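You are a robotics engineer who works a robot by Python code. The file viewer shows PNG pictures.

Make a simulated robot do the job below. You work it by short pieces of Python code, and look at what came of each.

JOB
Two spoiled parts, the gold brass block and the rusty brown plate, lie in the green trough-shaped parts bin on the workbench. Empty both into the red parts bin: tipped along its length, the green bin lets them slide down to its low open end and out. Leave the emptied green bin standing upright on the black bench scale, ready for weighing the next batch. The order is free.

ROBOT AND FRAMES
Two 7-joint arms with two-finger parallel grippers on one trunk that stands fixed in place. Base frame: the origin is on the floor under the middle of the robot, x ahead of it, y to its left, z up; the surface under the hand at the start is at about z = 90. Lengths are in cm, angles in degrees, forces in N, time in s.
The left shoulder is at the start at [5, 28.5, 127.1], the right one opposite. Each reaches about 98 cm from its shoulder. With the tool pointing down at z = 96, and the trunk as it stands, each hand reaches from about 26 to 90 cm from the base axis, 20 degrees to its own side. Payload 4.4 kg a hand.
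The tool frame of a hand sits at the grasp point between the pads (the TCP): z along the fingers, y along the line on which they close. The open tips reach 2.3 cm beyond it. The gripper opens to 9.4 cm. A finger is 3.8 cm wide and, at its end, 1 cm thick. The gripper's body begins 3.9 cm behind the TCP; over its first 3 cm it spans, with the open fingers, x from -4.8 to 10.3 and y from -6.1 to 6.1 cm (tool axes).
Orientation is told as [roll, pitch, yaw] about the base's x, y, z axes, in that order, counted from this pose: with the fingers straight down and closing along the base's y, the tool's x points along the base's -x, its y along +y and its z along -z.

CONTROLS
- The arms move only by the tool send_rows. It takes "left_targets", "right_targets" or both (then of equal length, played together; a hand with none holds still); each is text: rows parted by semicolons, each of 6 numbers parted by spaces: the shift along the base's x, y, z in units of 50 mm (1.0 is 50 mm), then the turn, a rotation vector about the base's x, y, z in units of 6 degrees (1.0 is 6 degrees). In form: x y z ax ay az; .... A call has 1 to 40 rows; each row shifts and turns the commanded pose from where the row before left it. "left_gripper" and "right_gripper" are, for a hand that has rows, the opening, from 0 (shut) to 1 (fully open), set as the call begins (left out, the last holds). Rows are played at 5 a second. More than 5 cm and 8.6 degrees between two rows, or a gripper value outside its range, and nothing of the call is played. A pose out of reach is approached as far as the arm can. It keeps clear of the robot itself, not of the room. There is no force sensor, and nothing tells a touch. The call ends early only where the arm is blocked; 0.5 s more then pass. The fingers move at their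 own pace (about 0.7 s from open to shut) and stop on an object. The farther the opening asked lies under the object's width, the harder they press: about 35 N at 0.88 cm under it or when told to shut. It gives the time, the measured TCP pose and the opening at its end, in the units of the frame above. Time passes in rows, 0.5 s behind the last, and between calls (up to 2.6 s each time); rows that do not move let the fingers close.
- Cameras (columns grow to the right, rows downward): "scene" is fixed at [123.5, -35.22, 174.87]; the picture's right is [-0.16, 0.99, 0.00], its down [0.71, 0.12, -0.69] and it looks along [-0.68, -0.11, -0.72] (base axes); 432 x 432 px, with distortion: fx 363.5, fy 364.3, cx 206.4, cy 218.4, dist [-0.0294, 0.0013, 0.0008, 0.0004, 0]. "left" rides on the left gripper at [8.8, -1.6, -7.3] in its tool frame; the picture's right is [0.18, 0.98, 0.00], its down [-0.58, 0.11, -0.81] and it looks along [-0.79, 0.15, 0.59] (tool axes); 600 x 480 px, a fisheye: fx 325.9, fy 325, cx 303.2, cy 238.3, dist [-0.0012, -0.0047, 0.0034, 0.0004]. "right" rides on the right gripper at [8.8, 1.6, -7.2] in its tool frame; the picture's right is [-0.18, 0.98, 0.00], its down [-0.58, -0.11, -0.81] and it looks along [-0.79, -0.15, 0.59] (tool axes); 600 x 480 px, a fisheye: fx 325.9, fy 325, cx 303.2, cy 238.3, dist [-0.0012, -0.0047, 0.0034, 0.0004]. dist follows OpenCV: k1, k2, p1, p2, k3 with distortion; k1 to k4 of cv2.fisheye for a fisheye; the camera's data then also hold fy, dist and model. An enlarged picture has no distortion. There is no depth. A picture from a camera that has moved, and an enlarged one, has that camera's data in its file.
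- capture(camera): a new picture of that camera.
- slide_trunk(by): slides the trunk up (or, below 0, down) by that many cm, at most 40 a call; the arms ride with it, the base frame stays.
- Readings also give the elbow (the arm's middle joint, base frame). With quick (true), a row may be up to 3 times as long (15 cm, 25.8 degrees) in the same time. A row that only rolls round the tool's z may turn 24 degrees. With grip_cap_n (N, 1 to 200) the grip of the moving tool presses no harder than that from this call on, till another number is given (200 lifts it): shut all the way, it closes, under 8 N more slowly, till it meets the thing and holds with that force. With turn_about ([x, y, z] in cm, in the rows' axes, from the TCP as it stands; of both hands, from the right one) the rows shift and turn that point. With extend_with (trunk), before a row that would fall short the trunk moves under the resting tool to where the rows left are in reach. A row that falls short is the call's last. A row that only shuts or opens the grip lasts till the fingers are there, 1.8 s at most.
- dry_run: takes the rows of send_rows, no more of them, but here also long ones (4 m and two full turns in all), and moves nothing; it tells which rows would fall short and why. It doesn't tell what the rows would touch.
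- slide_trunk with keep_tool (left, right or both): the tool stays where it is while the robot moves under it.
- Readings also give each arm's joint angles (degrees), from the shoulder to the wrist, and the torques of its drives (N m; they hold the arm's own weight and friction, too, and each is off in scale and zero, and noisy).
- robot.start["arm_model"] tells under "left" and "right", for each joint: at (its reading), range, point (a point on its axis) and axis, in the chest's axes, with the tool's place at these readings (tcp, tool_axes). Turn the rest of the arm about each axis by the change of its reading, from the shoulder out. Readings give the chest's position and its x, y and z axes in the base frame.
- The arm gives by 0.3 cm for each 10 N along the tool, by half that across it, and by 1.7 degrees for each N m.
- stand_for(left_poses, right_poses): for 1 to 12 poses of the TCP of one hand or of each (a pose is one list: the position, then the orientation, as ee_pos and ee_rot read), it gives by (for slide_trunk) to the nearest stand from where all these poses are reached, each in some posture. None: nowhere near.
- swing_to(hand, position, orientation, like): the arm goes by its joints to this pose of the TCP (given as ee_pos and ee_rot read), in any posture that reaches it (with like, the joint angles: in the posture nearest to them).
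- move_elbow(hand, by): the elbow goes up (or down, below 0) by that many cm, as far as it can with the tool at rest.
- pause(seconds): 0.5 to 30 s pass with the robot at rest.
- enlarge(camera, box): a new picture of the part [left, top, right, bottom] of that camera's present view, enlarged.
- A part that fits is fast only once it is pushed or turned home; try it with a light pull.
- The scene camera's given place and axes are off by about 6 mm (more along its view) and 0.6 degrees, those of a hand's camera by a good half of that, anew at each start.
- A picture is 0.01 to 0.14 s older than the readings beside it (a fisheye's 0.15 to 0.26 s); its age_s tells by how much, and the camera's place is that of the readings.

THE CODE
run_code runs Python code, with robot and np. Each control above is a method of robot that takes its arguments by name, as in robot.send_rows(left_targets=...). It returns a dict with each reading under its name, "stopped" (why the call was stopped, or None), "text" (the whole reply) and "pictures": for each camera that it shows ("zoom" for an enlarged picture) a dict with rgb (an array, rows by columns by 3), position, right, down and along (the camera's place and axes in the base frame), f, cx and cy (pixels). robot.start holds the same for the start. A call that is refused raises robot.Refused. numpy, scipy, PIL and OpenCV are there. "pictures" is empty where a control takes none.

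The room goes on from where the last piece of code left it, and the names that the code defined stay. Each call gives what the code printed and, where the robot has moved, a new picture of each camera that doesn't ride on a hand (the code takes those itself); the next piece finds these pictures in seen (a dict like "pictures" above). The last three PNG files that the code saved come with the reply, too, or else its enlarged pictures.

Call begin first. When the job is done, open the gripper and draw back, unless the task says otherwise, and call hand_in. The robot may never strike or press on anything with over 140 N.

Request:
begin()

```text
The code runs in /workdir/runs/start0.
time_s: 0.0
left_ee_pos: [57.66, -9.54, 124.54]
left_ee_rot: [0.1, 0.1, -0.1]
left_width: 9.4
left_joint angles: [93.6, 1.4, -75.2, 77.6, 90.4, -105.3, 76.7]
left_joint torques: [32.71, 0.77, 13.37, -1.05, -0.04, -0.43, -0.29]
left_elbow: [46.82, 27.67, 129.99]
right_ee_pos: [40.62, -42.77, 128.48]
right_ee_rot: [0.2, 0.0, -0.1]
right_width: 9.4
right_joint angles: [-1.9, 118.4, 15.4, 123.8, 120.6, -84.5, 36.7]
right_joint torques: [8.58, 15.46, 8.38, -3.86, -0.13, 0.17, 0.15]
right_elbow: [7.78, -65.46, 147.19]
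trunk travel left (down, up): [-35.0, 21.3]
chest position: [0.03, -0.01, 127.17]
chest axes: [[1.0, 0.0, 0.0], [0.0, 1.0, 0.0], [0.0, 0.0, 1.0]]
at 0 s; pictures: scene
```

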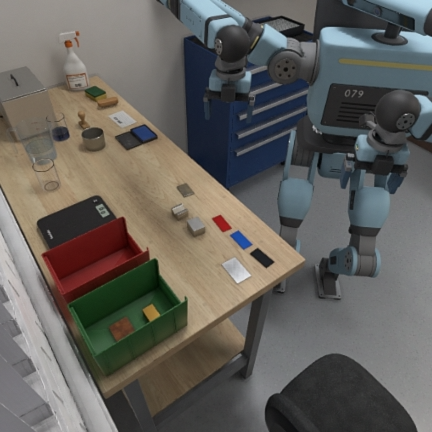

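```python
import numpy as np
from PIL import Image
print(robot.start.keys())
print(robot.start['arm_model'])
for c in ['left','right']:
    r=robot.capture(camera=c)
    p=r['pictures'][c]
    print({k:v for k,v in p.items() if k!='rgb'})
    Image.fromarray(p['rgb']).save(c+'.png')
r=robot.enlarge(camera='scene',box=[20,180,220,380])
print(r['pictures'].keys())
p=r['pictures']['zoom'];print({k:v for k,v in p.items() if k!='rgb'},p['rgb'].shape)
Image.fromarray(p['rgb']).save('z.png')
```

```text
dict_keys(['stopped', 'text', 'time_s', 'left_ee_pos', 'left_ee_rot', 'left_width', 'left_joint angles', 'left_joint torques', 'left_elbow', 'right_ee_pos', 'right_ee_rot', 'right_width', 'right_joint angles', 'right_joint torques', 'right_elbow', 'trunk travel left (down, up)', 'chest position', 'chest axes', 'pictures', 'arm_model'])
{'left': {'at': [93.6, 1.42, -75.23, 77.62, 90.39, -105.27, 76.73], 'range': [[-66.0, 170.0], [-23.0, 147.0], [-147.0, 147.0], [2.0, 144.0], [-164.0, 164.0], [-115.0, 115.0], [-172.0, 172.0]], 'point': [[5.0, 20.94, 0.0], [5.0, 28.5, 0.0], [17.57, 28.81, 0.79], [46.92, 27.61, 3.15], [51.7, 16.05, 6.54], [57.73, -9.49, 13.7], [57.73, -9.49, 8.2]], 'axis': [[0.0, -1.0, 0.0], [-0.0629, 0.0, 0.998], [-0.9977, -0.0247, -0.0629], [0.0671, -0.2549, -0.9646], [-0.2215, 0.9389, -0.2635], [-0.9733, -0.2296, 0.0], [0.0, 0.0, 1.0]], 'slides': [False, False, False, False, False, False, False], 'tcp': [57.73, -9.49, -2.5], 'tool_axes': [[-1.0, 0.0, 0.0], [0.0, 1.0, 0.0], [0.0, 0.0, -1.0]]}, 'right': {'at': [-1.89, 118.35, 15.4, 123.8, 120.57, -84.46, 36.74], 'range': [[-66.0, 170.0], [-23.0, 147.0], [-147.0, 147.0], [2.0, 144.0], [-164.0, 164.0], [-115.0, 115.0], [-172.0, 172.0]], 'point': [[5.0, -20.94, 0.0], [5.0, -28.5, 0.0], [5.2, -39.59, 5.98], [7.6, -65.21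, 20.34], [18.93, -58.92, 20.12], [40.64, -42.76, 17.5], [40.65, -42.76, 12.0]], 'axis': [[0.0, -1.0, 0.0], [-0.9995, 0.0, 0.033], [0.0157, -0.8801, 0.4746], [-0.2375, 0.4578, 0.8567], [0.7984, 0.5944, -0.0963], [0.5972, -0.8021, 0.0006], [0.0005, -0.0003, -1.0]], 'slides': [False, False, False, False, False, False, False], 'tcp': [40.65, -42.76, 1.3], 'tool_axes': [[-1.0, 0.0012, -0.0005], [0.0012, 1.0, -0.0003], [0.0005, -0.0003, -1.0]]}}
{'position': array([ 48.89, -11.05, 131.77]), 'right': array([-1.845e-01,  9.828e-01,  9.000e-04]), 'down': array([0.5801, 0.1081, 0.8074]), 'along': array([ 0.7934,  0.1494, -0.5901]), 'f': 325.9, 'cx': 303.2, 'cy': 238.3, 'fy': 325.0, 'dist': array([-0.0012, -0.0047,  0.0034,  0.0004]), 'model': 'fisheye', 'age_s': 0.26}
{'position': array([ 31.92, -40.99, 135.63]), 'right': array([0.1851, 0.9827, 0.0012]), 'down': array([ 0.5811, -0.1104,  0.8062]), 'along': array([ 0.7924, -0.1485, -0.5915]), 'f': 325.9, 'cx': 303.2, 'cy': 238.3, 'fy': 325.0, 'dist': array([-0.0012, -0.0047,  0.0034,  0.0004]), 'model': 'fisheye', 'age_s': 0.166}
dict_keys(['zoom'])
{'position': array([123.5 , -35.22, 174.87]), 'right': array([-0.1632,  0.9866,  0.    ]), 'down': array([ 0.7129,  0.1179, -0.6913]), 'along': array([-0.6821, -0.1128, -0.7225]), 'f': 775.0, 'cx': 402.8, 'cy': 83.0, 'age_s': 0.102} (432, 432, 3)
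at 0 s; pictures: left.png, right.png, z.png
```

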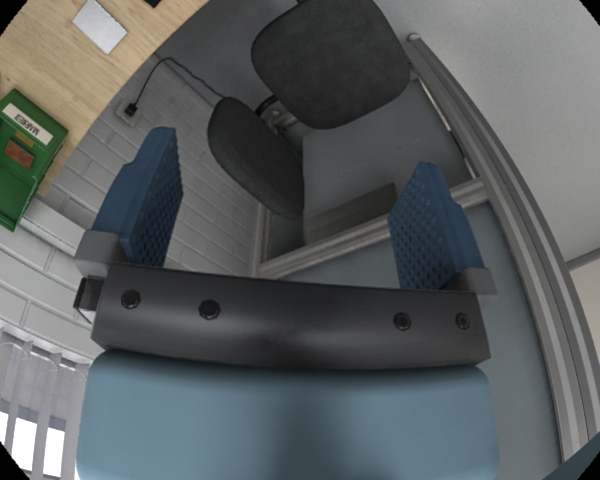

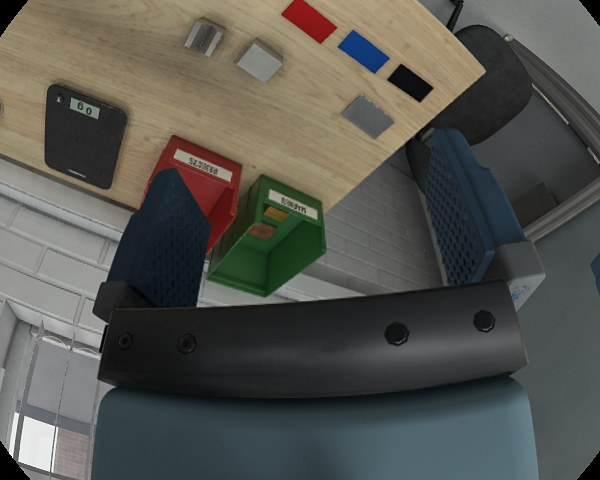

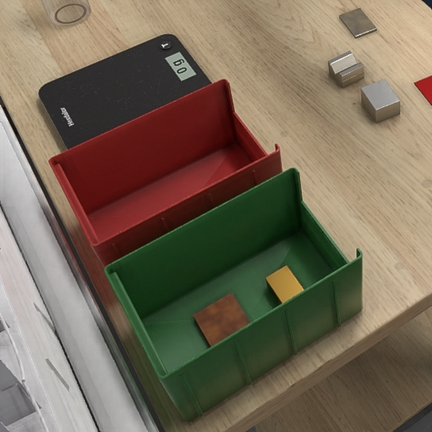

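```python
import cv2
from scipy.spatial.transform import Rotation as Ro
from PIL import ImageDraw
def camR(p): return np.array([p['right'],p['down'],p['along']],float)
def proj(p,P):
    P=np.atleast_2d(np.array(P,float)); C=(P-p['position'])@camR(p).T
    f=p['f'];fy=p.get('fy',f)
    if p.get('model')=='fisheye':
        r=np.hypot(C[:,0],C[:,1]);th=np.arctan2(r,C[:,2]);k=p['dist']
        td=th*(1+k[0]*th**2+k[1]*th**4+k[2]*th**6+k[3]*th**8)
        s=td/np.maximum(r,1e-9);x=C[:,0]*s;y=C[:,1]*s
    else:
        x=C[:,0]/C[:,2];y=C[:,1]/C[:,2]
        if 'dist' in p and p['dist'] is not None:
            k1,k2,p1,p2,k3=p['dist'];r2=x*x+y*y;d=1+k1*r2+k2*r2**2+k3*r2**3
            x,y=x*d+2*p1*x*y+p2*(r2+2*x*x),y*d+p1*(r2+2*y*y)+2*p2*x*y
    return np.c_[x*f+p['cx'],y*fy+p['cy']]
def ray(p,uv):
    f=p['f'];fy=p.get('fy',f)
    x=(uv[0]-p['cx'])/f;y=(uv[1]-p['cy'])/fy
    if p.get('model')=='fisheye':
        td=np.hypot(x,y);th=td;k=p['dist']
        for _ in range(20): th=td/(1+k[0]*th**2+k[1]*th**4+k[2]*th**6+k[3]*th**8)
        v=np.array([x/td*np.sin(th),y/td*np.sin(th),np.cos(th)])
    else:
        if 'dist' in p and p['dist'] is not None:
            q=cv2.undistortPoints(np.array([[[x,y]]],float),np.eye(3),np.array(p['dist'],float))[0,0];x,y=q
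        v=np.array([x,y,1.])
    v=v@camR(p);return v/np.linalg.norm(v)
def onz(p,uv,z):
    d=ray(p,uv);o=np.array(p['position']);return o+d*(z-o[2])/d[2]
def tri(obs):
    A=np.zeros((3,3));b=np.zeros(3)
    for p,uv in obs:
        d=ray(p,uv);M=np.eye(3)-np.outer(d,d);A+=M;b+=M@p['position']
    X=np.linalg.solve(A,b)
    return X,[float(np.round(np.linalg.norm(np.cross(X-p['position'],ray(p,uv))),2)) for p,uv in obs]
def ortho(p,z,x0,x1,y0,y1,s=10,grid=5):
    xs=np.arange(x1,x0,-1/s);ys=np.arange(y1,y0,-1/s)
    X,Y=np.meshgrid(xs,ys,indexing='ij')
    uv=proj(p,np.c_[X.ravel(),Y.ravel(),np.full(X.size,z)]).reshape(X.shape+(2,)).astype(np.float32)
    im=cv2.remap(p['rgb'],uv[...,0],uv[...,1],cv2.INTER_CUBIC)
    I=Image.fromarray(im);d=ImageDraw.Draw(I)
    for x in range(int(np.ceil(x0/grid)*grid),int(x1)+1,grid):
        d.line([(0,(x1-x)*s),(8,(x1-x)*s)],fill=(255,255,0));d.text((10,(x1-x)*s-5),str(x),fill=(255,255,0))
        for y in range(int(np.ceil(y0/grid)*grid),int(y1)+1,grid):
            d.ellipse([(y1-y)*s-1,(x1-x)*s-1,(y1-y)*s+1,(x1-x)*s+1],fill=(0,255,255))
    for y in range(int(np.ceil(y0/grid)*grid),int(y1)+1,grid):
        d.text(((y1-y)*s-8,2),str(y),fill=(255,255,0))
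    return I
def cap(c):
    return robot.capture(camera=c)['pictures'][c]
def zoom(c,box):
    return robot.enlarge(camera=c,box=box)['pictures']['zoom']
def save(p,n,s=1):
    I=Image.fromarray(p['rgb'])
    if s!=1: I=I.resize((int(I.width*s),int(I.height*s)),Image.LANCZOS)
    I.save(n)
S0=robot.start['pictures']['scene'];R0=cap('right');L0=cap('left')
ortho(S0,90,20,110,-130,-10,7,10).save('a.png')
ortho(R0,90,20,110,-130,-10,7,10).save('b.png')
Z0=zoom('scene',[30,200,210,380]);save(Z0,'c.png',2)
```

```text
at 0 s; pictures: a.png, b.png, c.png
```

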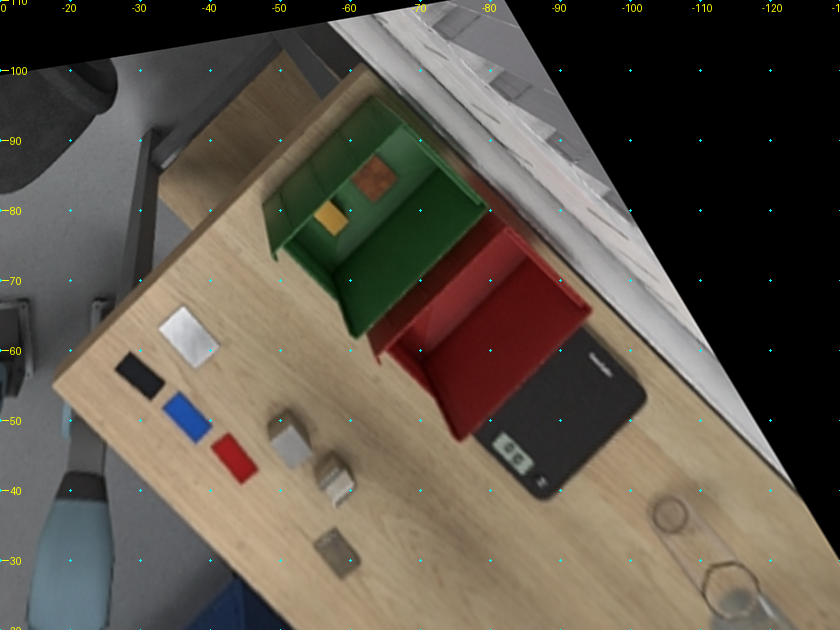

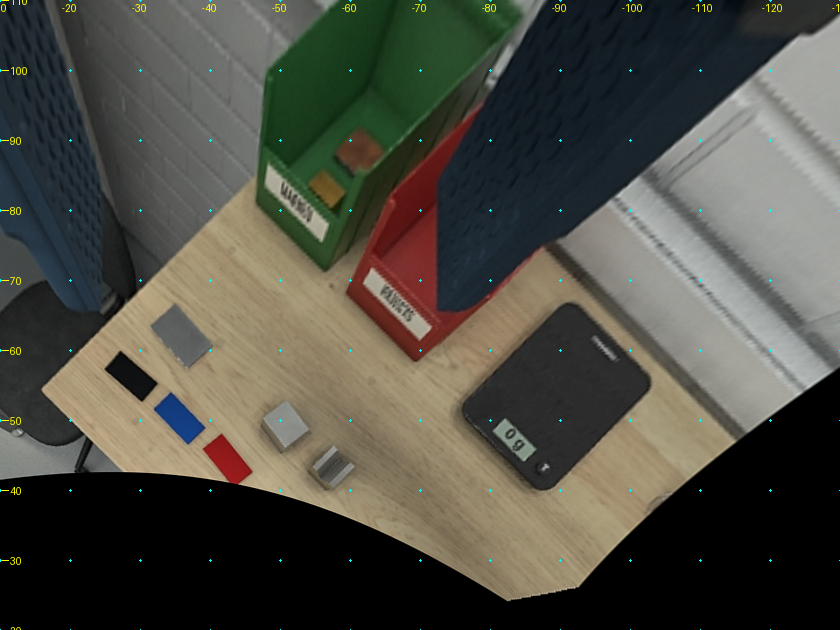

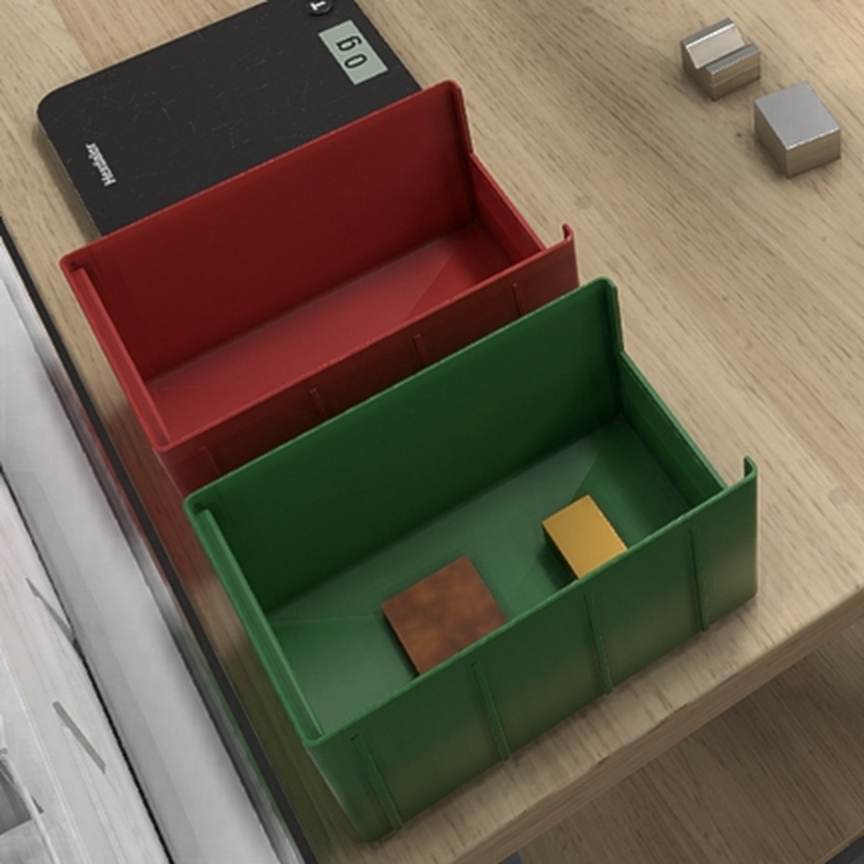

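```python
REF=np.diag([-1.,1,-1])
def e2R(e): return Ro.from_euler('xyz',e,degrees=True).as_matrix()@REF
def R2e(R): return Ro.from_matrix(R@REF).as_euler('xyz',degrees=True)
def rot(axis,deg): 
    a=np.array(axis,float);return Ro.from_rotvec(a/np.linalg.norm(a)*np.radians(deg)).as_matrix()
AM=robot.start['arm_model']
def fk(q,hand='right',cz=127.17,full=False):
    m=AM[hand];R=np.eye(3);t=np.zeros(3);pts=[]
    for i in range(7):
        p=np.array(m['point'][i]);pts.append(R@p+t+[0,0,cz])
        Ri=rot(m['axis'][i],q[i]-m['at'][i]);ti=p-Ri@p
        t=R@ti+t;R=R@Ri
    P=R@np.array(m['tcp'])+t+[0,0,cz];T=R@np.array(m['tool_axes']).T
    return (P,T,np.array(pts)) if full else (P,T)
from scipy.optimize import least_squares
def ik(P,T,q0,hand='right',cz=127.17,w=0.01):
    rg=np.array(AM[hand]['range'])
    q0=np.clip(q0,rg[:,0]+2.1,rg[:,1]-2.1)
    def f(q):
        p,t=fk(q,hand,cz)
        return np.r_[p-P,Ro.from_matrix(t@T.T).as_rotvec()*30,w*(q-q0)*0.1]
    s=least_squares(f,q0,bounds=(rg[:,0]+2,rg[:,1]-2))
    return s.x,np.linalg.norm(s.fun[:6])
st=dict(robot.start)
def upd(r):
    for k,v in r.items():
        if k not in('pictures',): st[k]=v
    return r
def show(h='right'):
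    print('t',st['time_s'],'stopped',st['stopped'],'pos',st[h+'_ee_pos'],'rot',st[h+'_ee_rot'],'w',st[h+'_width'],'\n q',st[h+'_joint angles'],'tq',st[h+'_joint torques'],'elbow',st[h+'_elbow'],'chest',st['chest position'])
def pose(h='right'): return np.array(st[h+'_ee_pos'],float),e2R(st[h+'_ee_rot'])
def mkrows(poses,start,step=2.0,ang=4.0):
    rows=[];P0,T0=start
    for P,T in poses:
        d=np.array(P)-P0;rv=Ro.from_matrix(T@T0.T).as_rotvec(degrees=True)
        n=max(1,int(np.ceil(max(np.linalg.norm(d)/step,np.linalg.norm(rv)/ang)-1e-6)))
        rows+=[np.r_[d/n/5,rv/n/6]]*n;P0,T0=np.array(P,float),T
    return rows
def txt(rows): return '; '.join(' '.join('%.5f'%x for x in r) for r in rows)
def go(poses,h='right',step=2.0,ang=4.0,grip=None,**kw):
    rows=mkrows(poses,pose(h),step,ang)
    for i in range(0,len(rows),40):
        a={h+'_targets':txt(rows[i:i+40])}
        if grip is not None: a[h+'_gripper']=grip
        r=upd(robot.send_rows(**a,**kw))
        if r['stopped']: print('STOP',r['text']);break
    show(h);return r
def dry(poses,h='right',step=15,ang=20):
    r=robot.dry_run(**{h+'_targets':txt(mkrows(poses,pose(h),step,ang))});print(r['text']);return r
U=np.array([np.cos(np.radians(-44)),np.sin(np.radians(-44)),0]);V=np.array([-U[1],U[0],0]);Z=np.array([0,0,1.])
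# camera-on-top viewing pose
Tv=rot(V,-40)@e2R([0,0,136])
print(R2e(Tv),Tv)
for yaw in (136,):
  for q0 in ([40,60,0,80,60,-40,-120],[40,60,0,80,60,-40,120],st['right_joint angles']):
    q,e=ik(np.array([68,-55,122.]),Tv,np.array(q0,float));print(np.round(q),e,np.round(fk(q,full=True)[2][3]))
dry([((60,-50,125),e2R([0,10,-44]))])
print(robot.start['text'])
```

```text
[1.27222187e-14 4.00000000e+01 1.36000000e+02] [[ 5.51046257e-01 -6.94658370e-01  4.62382711e-01]
 [-5.32139185e-01 -7.19339800e-01 -4.46517793e-01]
 [ 6.42787610e-01  5.40915708e-17 -7.66044443e-01]]
[  59.   53.  -33.   93.   33. -101. -124.] 0.00019917985087700951 [ 28. -61. 115.]
[ 62. -10.  39.  93. -47. -92. 170.] 0.0006564942980980834 [ 42. -23. 109.]
[-36. 139.  15.  93.  85. -49. -94.] 0.0004561966017200498 [ 25. -56. 152.]
every row is in reach
time_s: 0.0
left_ee_pos: [57.66, -9.54, 124.54]
left_ee_rot: [0.1, 0.1, -0.1]
left_width: 9.4
left_joint angles: [93.6, 1.4, -75.2, 77.6, 90.4, -105.3, 76.7]
left_joint torques: [32.71, 0.77, 13.37, -1.05, -0.04, -0.43, -0.29]
left_elbow: [46.82, 27.67, 129.99]
right_ee_pos: [40.62, -42.77, 128.48]
right_ee_rot: [0.2, 0.0, -0.1]
right_width: 9.4
right_joint angles: [-1.9, 118.4, 15.4, 123.8, 120.6, -84.5, 36.7]
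right_joint torques: [8.58, 15.46, 8.38, -3.86, -0.13, 0.17, 0.15]
right_elbow: [7.78, -65.46, 147.19]
trunk travel left (down, up): [-35.0, 21.3]
chest position: [0.03, -0.01, 127.17]
chest axes: [[1.0, 0.0, 0.0], [0.0, 1.0, 0.0], [0.0, 0.0, 1.0]]
at 0 s; pictures: scene
```

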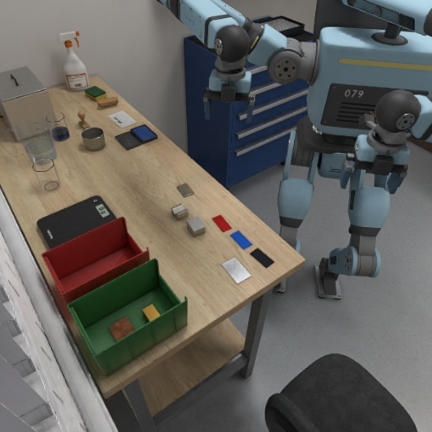

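```python
go([((60,-50,125),e2R([0,15,-44]))],step=3,ang=5)
R1=cap('right');save(R1,'a.png',1.5)
```

```text
t 2.5 stopped None pos [60.23, -49.97, 124.9] rot [-0.4, 15.1, -43.8] w 9.4 
 q [-38.3, 132.6, 25.7, 82.0, 137.9, -85.8, 53.0] tq [20.14, 11.73, 8.43, -4.34, -0.03, 0.12, 0.13] elbow [24.3, -58.85, 148.19] chest [0.07, 0.06, 126.96]
at 2 s; pictures: scene, a.png
```

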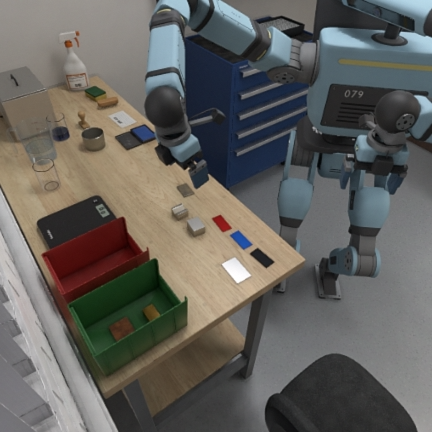

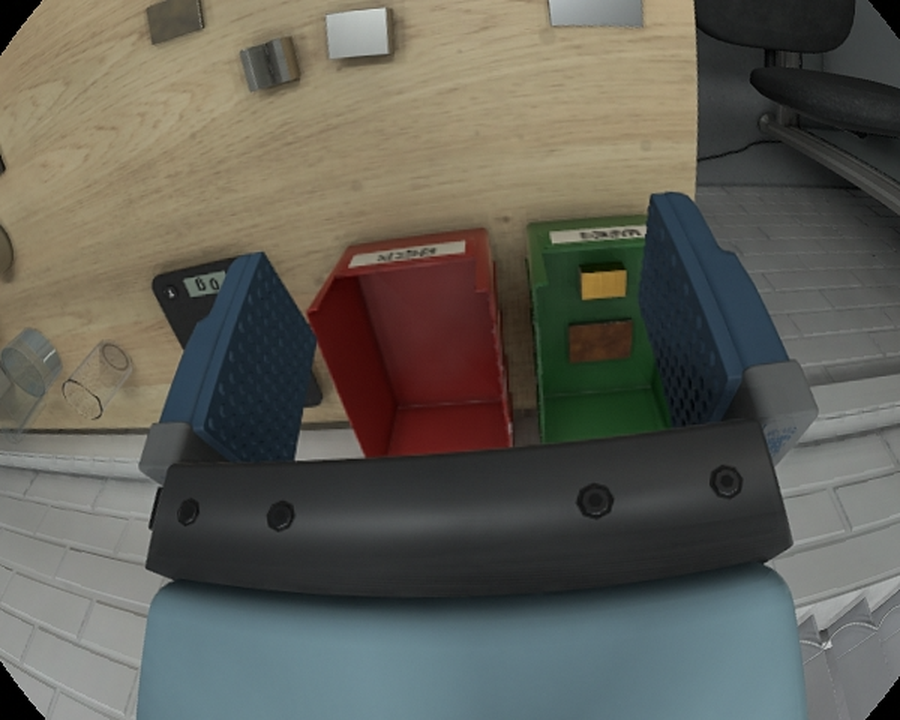

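```python
Z1=zoom('scene',[135,250,205,320]);save(Z1,'a.png',2)
Z2=zoom('scene',[100,205,170,275]);save(Z2,'b.png',2)
go([((70,-50,120),e2R([0,25,-44]))],step=3,ang=5)
R2=cap('right');save(R2,'c.png',1.5)
```

```text
t 4.4 stopped None pos [69.81, -49.99, 119.84] rot [0.3, 24.9, -43.9] w 9.4 
 q [-61.6, 141.4, 36.8, 54.1, 146.1, -95.9, 43.8] tq [25.6, 6.96, 7.23, -4.64, 0.11, -0.02, 0.05] elbow [35.49, -53.87, 141.61] chest [-0.15, 0.09, 127.14]
at 4 s; pictures: scene, a.png, b.png, c.png
```

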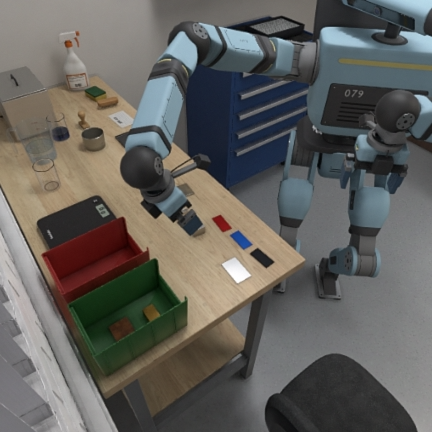

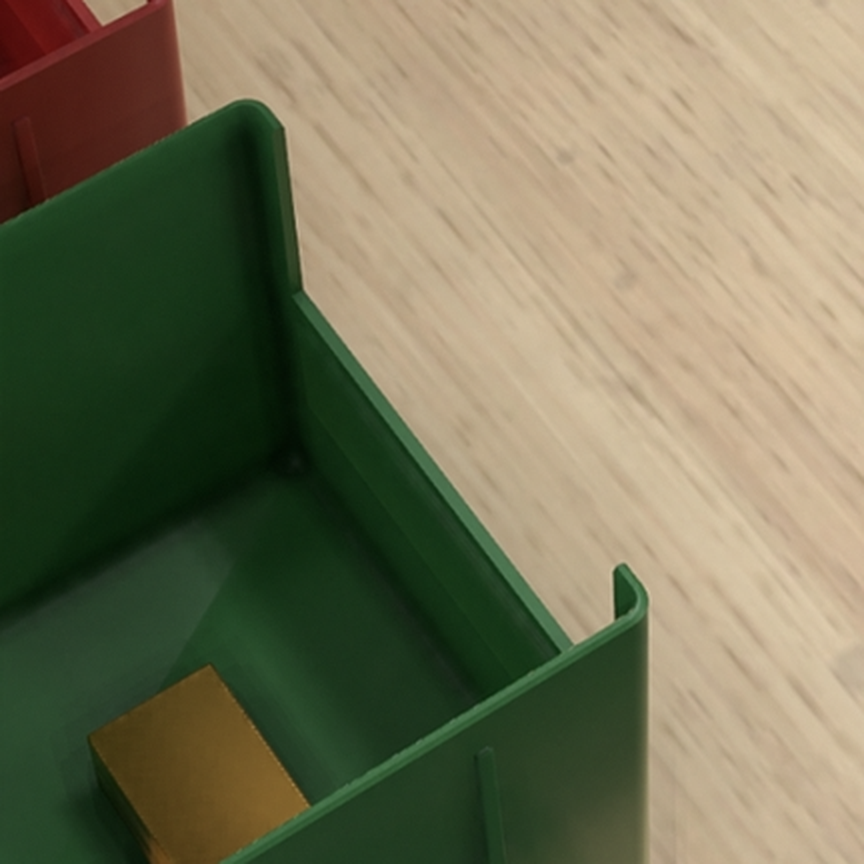

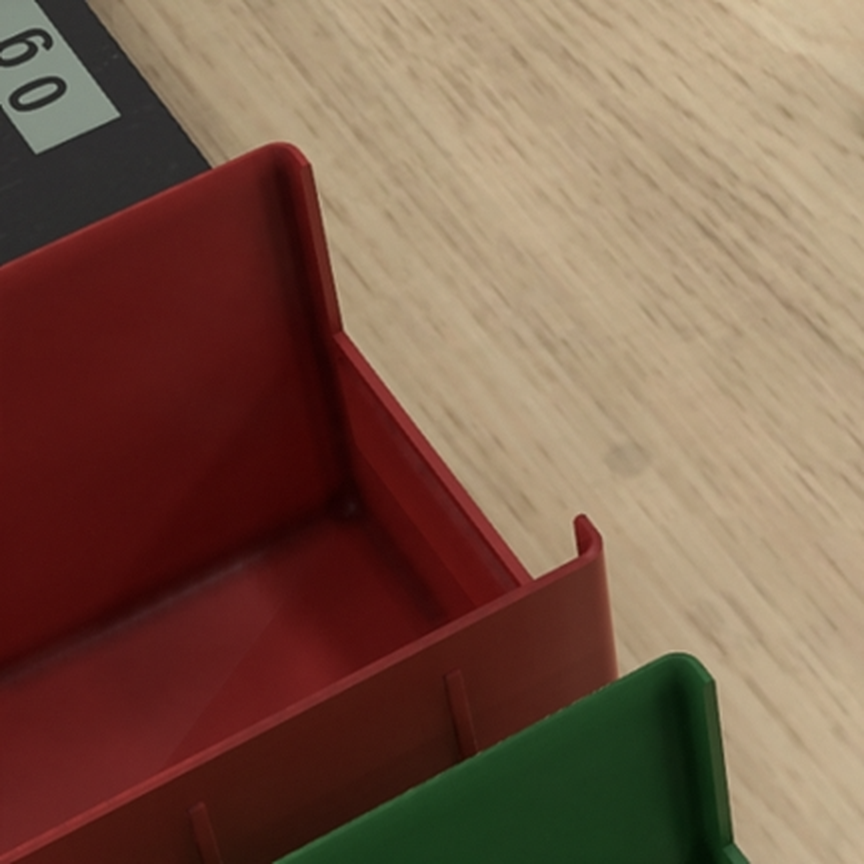

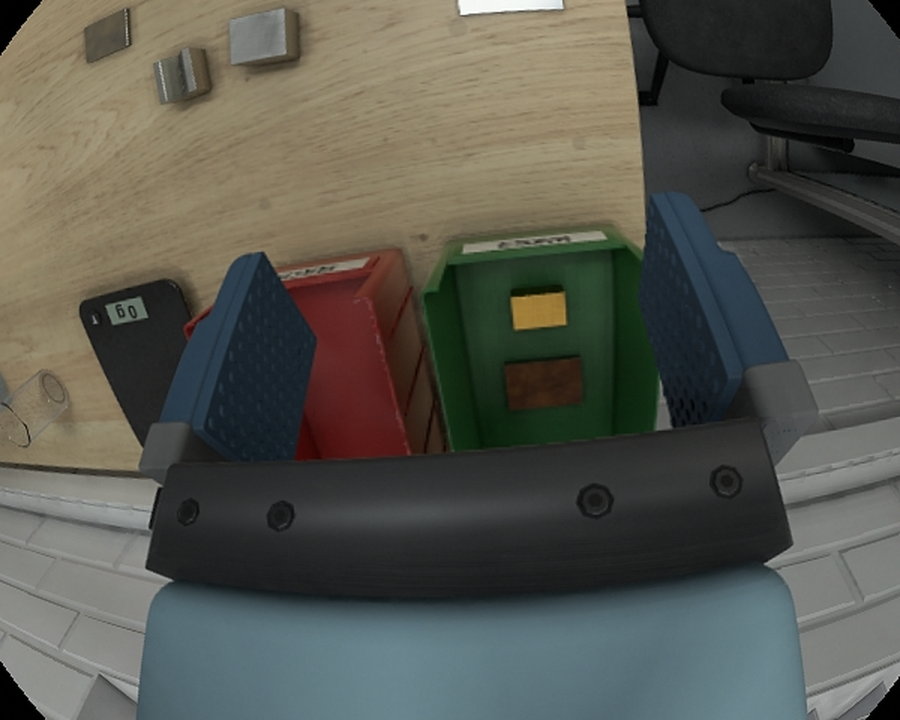

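```python
ZR2=zoom('right',[260,130,460,330]);save(ZR2,'a.png',2);print(ZR2['rgb'].shape,{k:v for k,v in ZR2.items() if k!='rgb'})
ZS=zoom('scene',[30,205,200,375]);save(ZS,'b.png',2)
```

```text
(600, 600, 3) {'position': array([ 67.36, -45.28, 130.07]), 'right': array([ 0.8035,  0.5906, -0.0744]), 'down': array([ 0.5466, -0.6825,  0.4853]), 'along': array([ 0.2359, -0.4306, -0.8712]), 'f': 865.3, 'cx': 123.7, 'cy': 326.5, 'age_s': 0.172}
at 4 s; pictures: a.png, b.png
```

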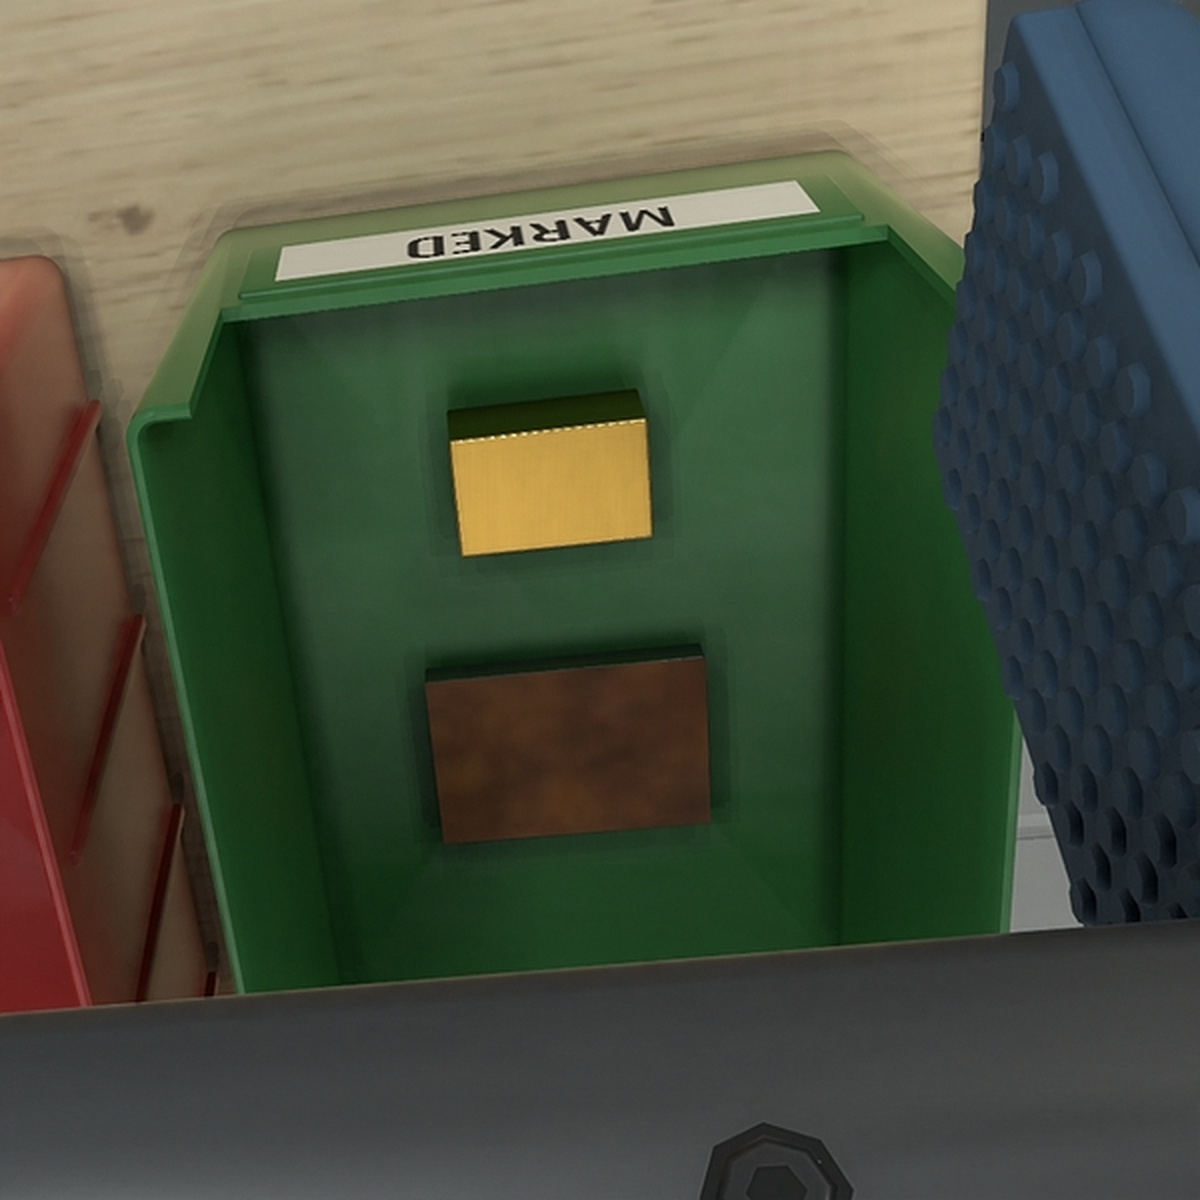

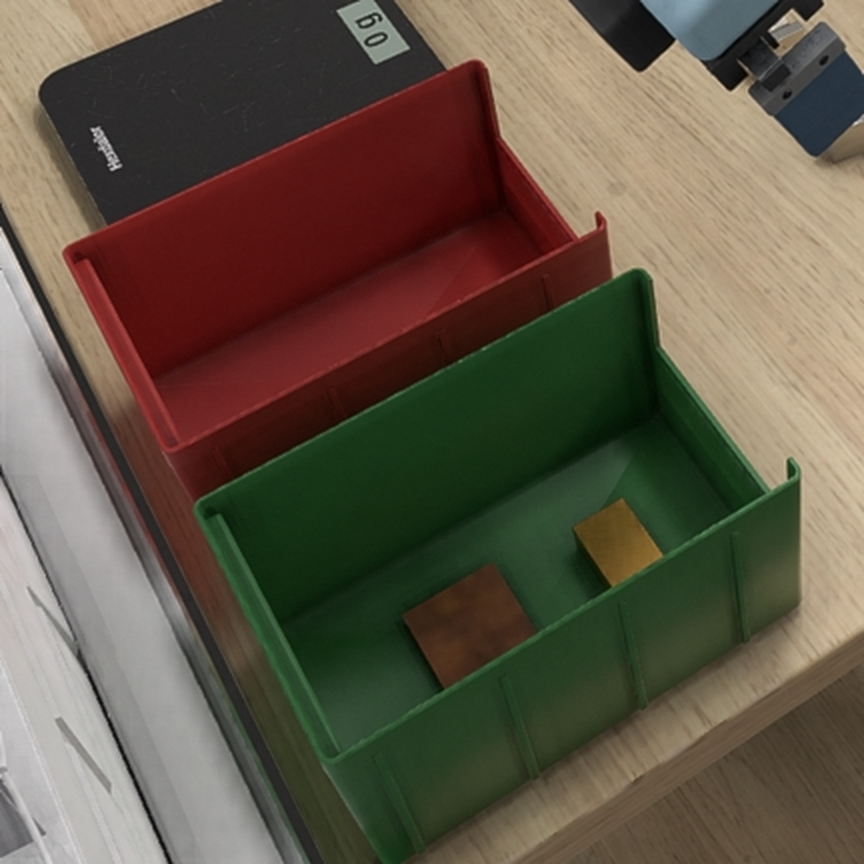

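```python
def h2(u,v,s=2): return ((u+.5)/s-.5,(v+.5)/s-.5)
def uvz(P): P=np.array(P);return np.round([P@U,P@V,P[2]],2)
def T_(name,obs):
    X,e=tri(obs);print(name,np.round(X,2),'uvz',uvz(X),e);return X
T_('return top right',[(ZR2,h2(189,411)),(ZS,h2(651,281)),(Z1,h2(281,124))])
T_('lip right',[(ZR2,h2(223,315)),(ZS,h2(660,347)),(Z1,h2(299,292))])
T_('brass BR',[(ZR2,h2(463,556)),(ZS,h2(573,526))])
T_('brass FR',[(ZR2,h2(451,441)),(ZS,h2(623,498))])
T_('brass FL',[(ZR2,h2(645,419)),(ZS,h2(664,555))])
T_('plate BR',[(ZR2,h2(444,843)),(ZS,h2(403,615))])
T_('plate FR',[(ZR2,h2(426,682)),(ZS,h2(492,563))])
T_('cube',[(R1,h2(326,15,1.5)),(R2,h2(229,20,1.5))])
for n,uv in [('FR',(222,232)),('FL',(845,150))]: print(n,uvz(onz(ZR2,h2(*uv),90)))
for z in (100,101,102):
  print(z)
  for n,uv in [('gBR',(194,503)),('gBL',(328,765)),('gFL',(803,472)),('gFR',(643,265)),('rBR',(61,249)),('rBL',(168,455)),('rFL',(608,224)),('rFR',(479,57))]: print(n,uvz(onz(ZS,h2(*uv),z)))
```

```text
return top right [ 71.25 -56.06 102.34] uvz [ 90.2    9.17 102.34] [0.25, 0.13, 0.16]
lip right [ 71.4  -56.12  96.8 ] uvz [90.34  9.23 96.8 ] [0.29, 0.11, 0.17]
brass BR [ 79.95 -58.69  92.63] uvz [98.28 13.32 92.63] [0.24, 0.24]
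brass FR [ 77.9  -56.65  92.48] uvz [95.39 13.36 92.48] [0.26, 0.26]
brass FL [ 80.89 -53.56  92.9 ] uvz [95.39 17.66 92.9 ] [0.38, 0.38]
plate BR [ 85.43 -65.95  91.47] uvz [107.27  11.9   91.47] [0.18, 0.18]
plate FR [ 81.94 -62.5   91.31] uvz [102.36  11.96  91.31] [0.24, 0.24]
cube [ 45.48 -50.12  93.39] uvz [67.54 -4.46 93.39] [0.05, 0.05]
FR [90.25  8.81 90.  ]
FL [90.5  22.93 90.  ]
100
gBR [113.24   5.84 100.  ]
gBL [113.47  20.99 100.  ]
gFL [ 89.67  21.3  100.  ]
gFR [ 89.37   6.33 100.  ]
rBR [113.1 -12.6 100. ]
rBL [113.25   2.64 100.  ]
rFL [ 89.44   2.91 100.  ]
rFR [ 89.14 -12.11 100.  ]
101
gBR [113.24   6.56 101.  ]
gBL [113.47  21.52 101.  ]
gFL [ 89.99  21.82 101.  ]
gFR [ 89.69   7.06 101.  ]
rBR [113.1  -11.62 101.  ]
rBL [113.25   3.41 101.  ]
rFL [ 89.76   3.68 101.  ]
rFR [ 89.46 -11.15 101.  ]
102
gBR [113.25   7.29 102.  ]
gBL [113.47  22.05 102.  ]
gFL [ 90.3   22.35 102.  ]
gFR [ 90.     7.78 102.  ]
rBR [113.1  -10.64 102.  ]
rBL [113.25   4.19 102.  ]
rFL [ 90.07   4.45 102.  ]
rFR [ 89.78 -10.18 102.  ]
at 4 s; pictures: none, as the robot has not moved
```

```python
def W(u,v,z): return u*U+v*V+z*Z
go([(W(86,-4,120),e2R([0,25,-44]))],step=3,ang=5)
R3=cap('right');ZR3=zoom('right',[210,100,460,350]);save(ZR3,'a.png',2)
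go([(W(88,-29,114),e2R([0,28,-44]))],step=3,ang=5)
R4=cap('right');ZR4=zoom('right',[210,100,460,350]);save(ZR4,'b.png',2);save(R4,'c.png',1.5)
```

```text
t 6.6 stopped None pos [59.08, -62.59, 120.15] rot [0.3, 24.9, -43.9] w 9.4 
 q [-49.2, 124.5, 30.1, 65.8, 136.2, -97.8, 38.8] tq [19.79, 13.18, 8.31, -3.15, 0.08, -0.2, 0.14] elbow [24.9, -62.25, 141.81] chest [-0.11, 0.09, 127.13]
t 9.0 stopped None pos [43.19, -82.03, 113.97] rot [-0.3, 28.0, -44.4] w 9.4 
 q [-38.9, 105.1, 19.8, 59.2, 119.5, -106.0, 19.5] tq [11.6, 21.66, 8.38, -1.7, -0.15, -0.17, 0.16] elbow [13.8, -68.93, 135.01] chest [-0.1, 0.12, 127.14]
at 9 s; pictures: scene, a.png, b.png, c.png
```

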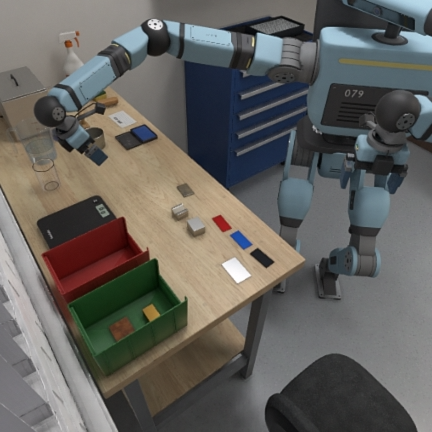

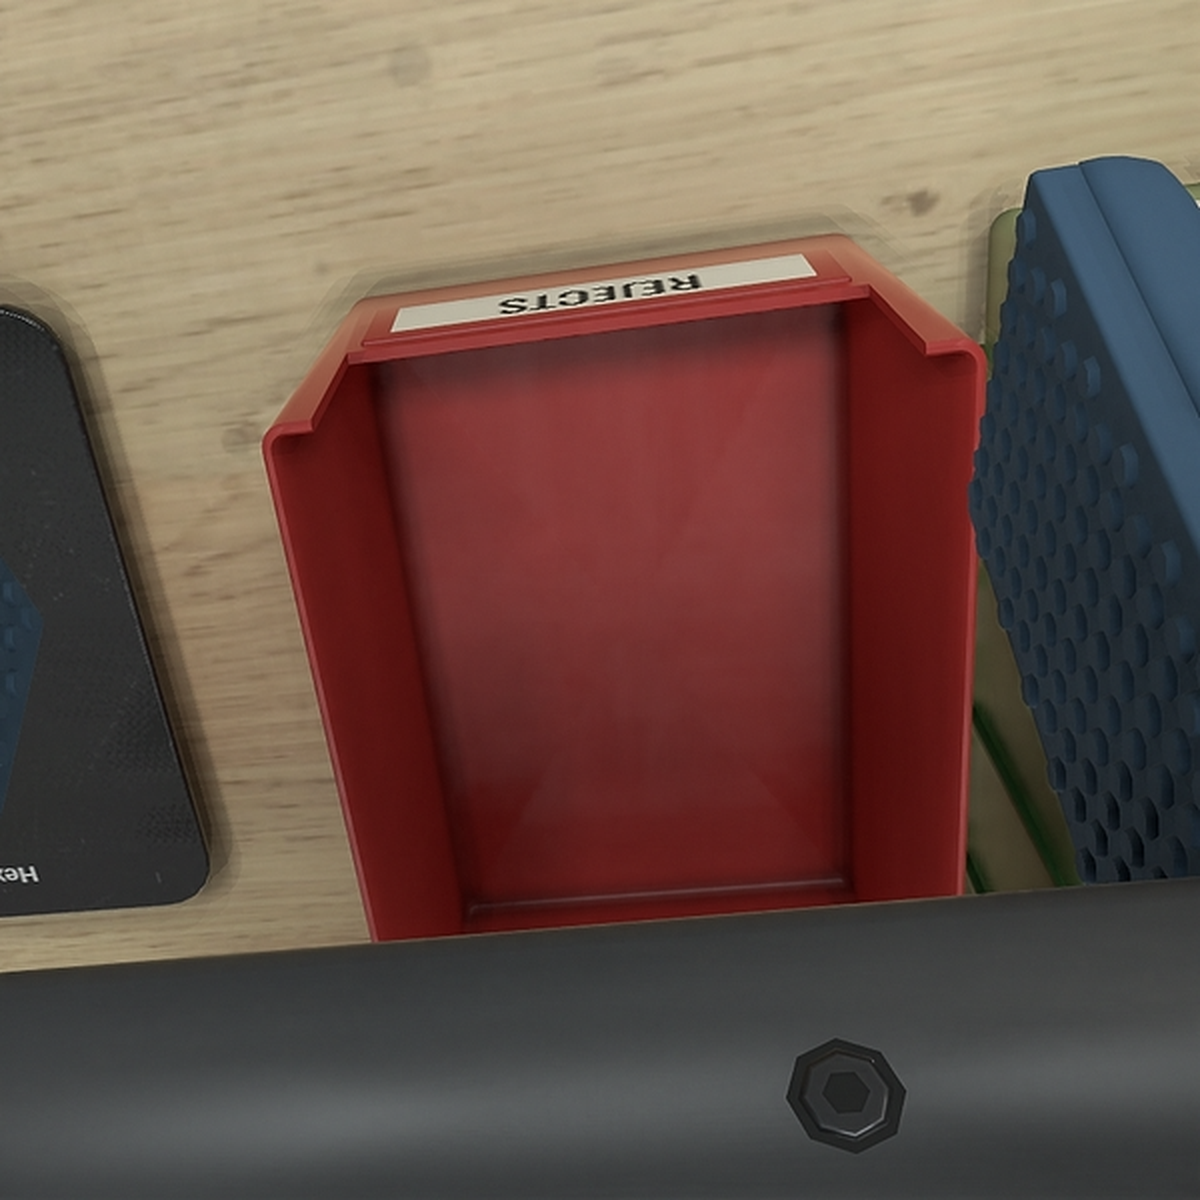

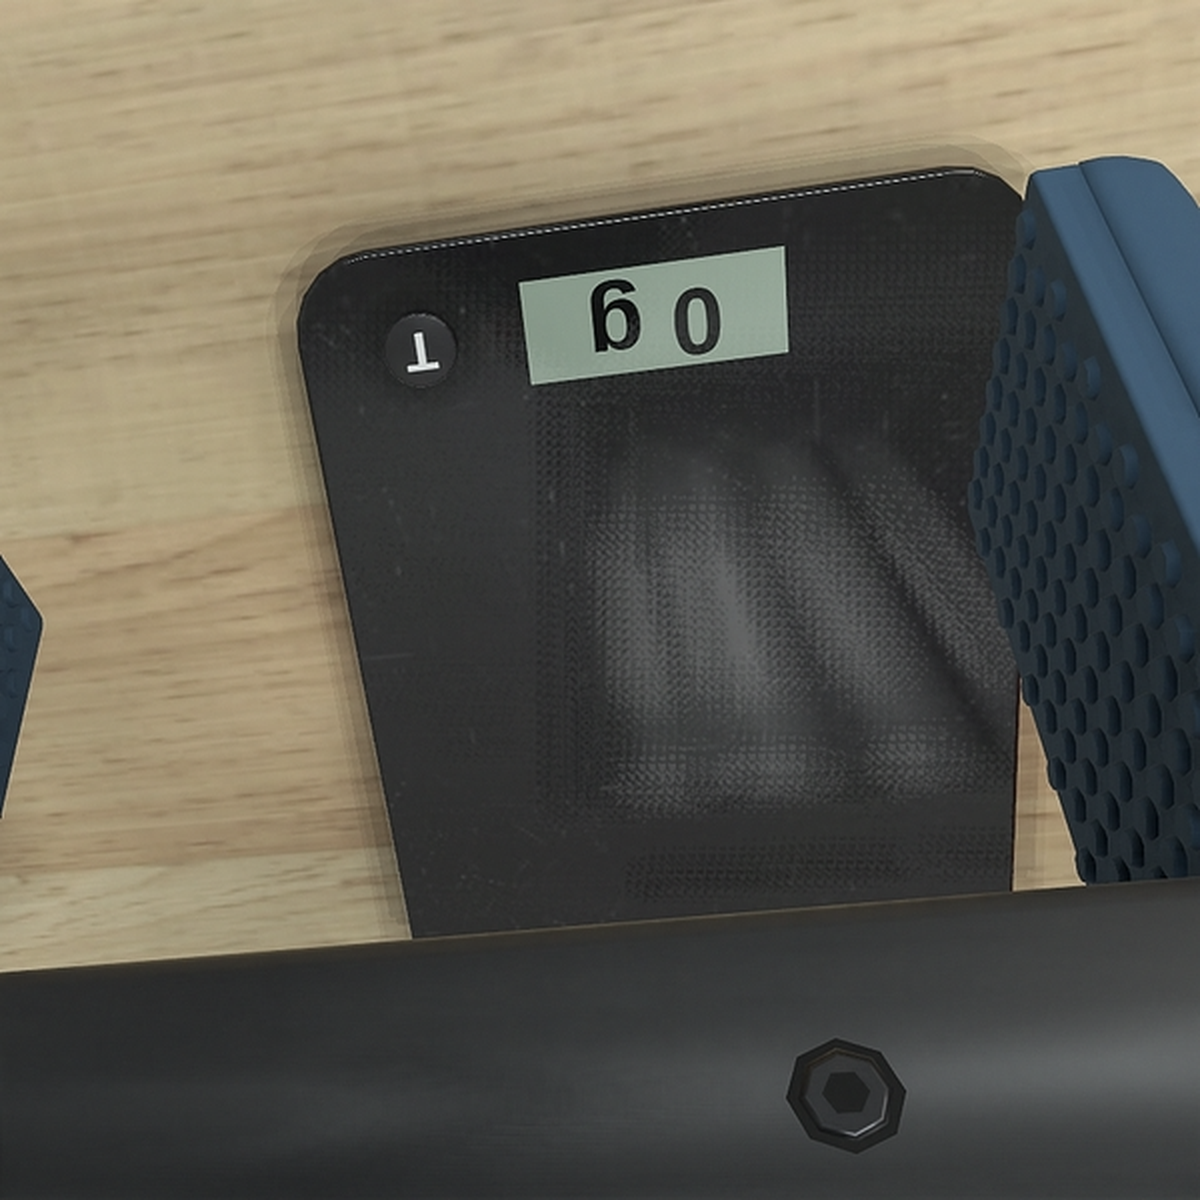

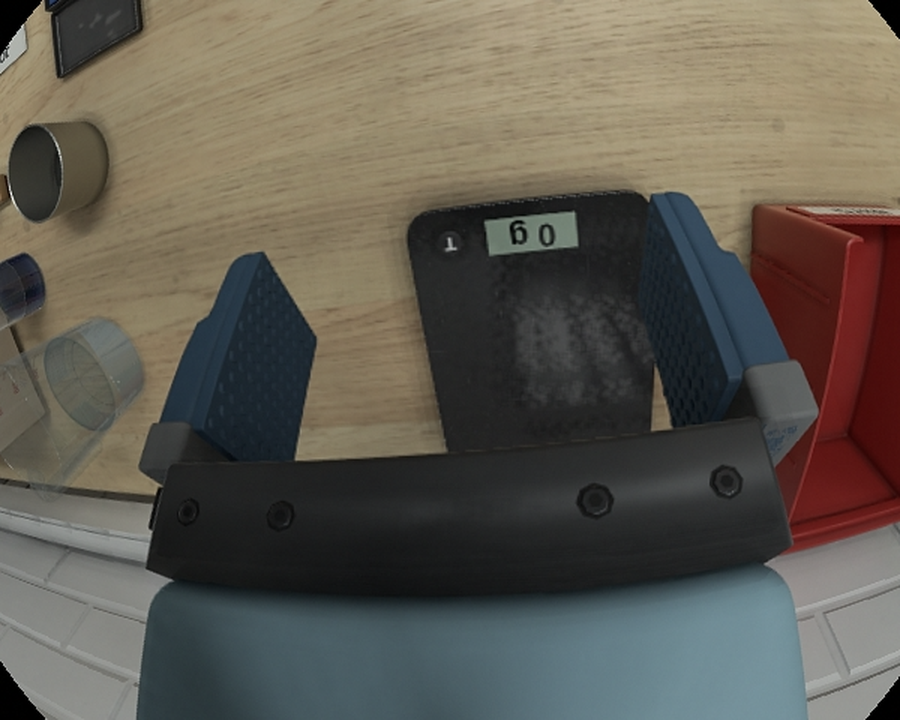

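```python
go([(W(76,-26,112),e2R([0,5,-44]))],step=3,ang=5)
R5=cap('right');ZR5=zoom('right',[230,110,450,330]);save(ZR5,'a.png',2)
go([(W(74,-10,117),e2R([0,0,-44])),(W(72,3,117),e2R([0,0,-44]))],step=3,ang=5)
R6=cap('right');ZR6=zoom('right',[200,70,460,330]);save(ZR6,'b.png',2)
ZS2=zoom('scene',[25,170,145,290]);save(ZS2,'c.png',2)
```

```text
t 10.6 stopped None pos [36.55, -71.58, 112.03] rot [-0.1, 4.8, -44.3] w 9.4 
 q [-31.2, 70.7, 49.2, 102.1, 80.0, -112.5, 42.7] tq [5.31, 20.97, 10.02, 4.04, -0.04, 0.04, 0.05] elbow [-0.1, -68.45, 115.6] chest [-0.11, 0.07, 127.09]
t 13.3 stopped None pos [53.85, -47.76, 117.04] rot [-0.1, 0.4, -44.0] w 9.4 
 q [-43.5, 114.3, 40.8, 105.2, 105.9, -80.7, 74.3] tq [15.94, 12.01, 10.84, -1.43, -0.26, 0.32, 0.09] elbow [18.81, -66.06, 139.47] chest [-0.13, -0.01, 126.94]
at 13 s; pictures: scene, a.png, b.png, c.png
```

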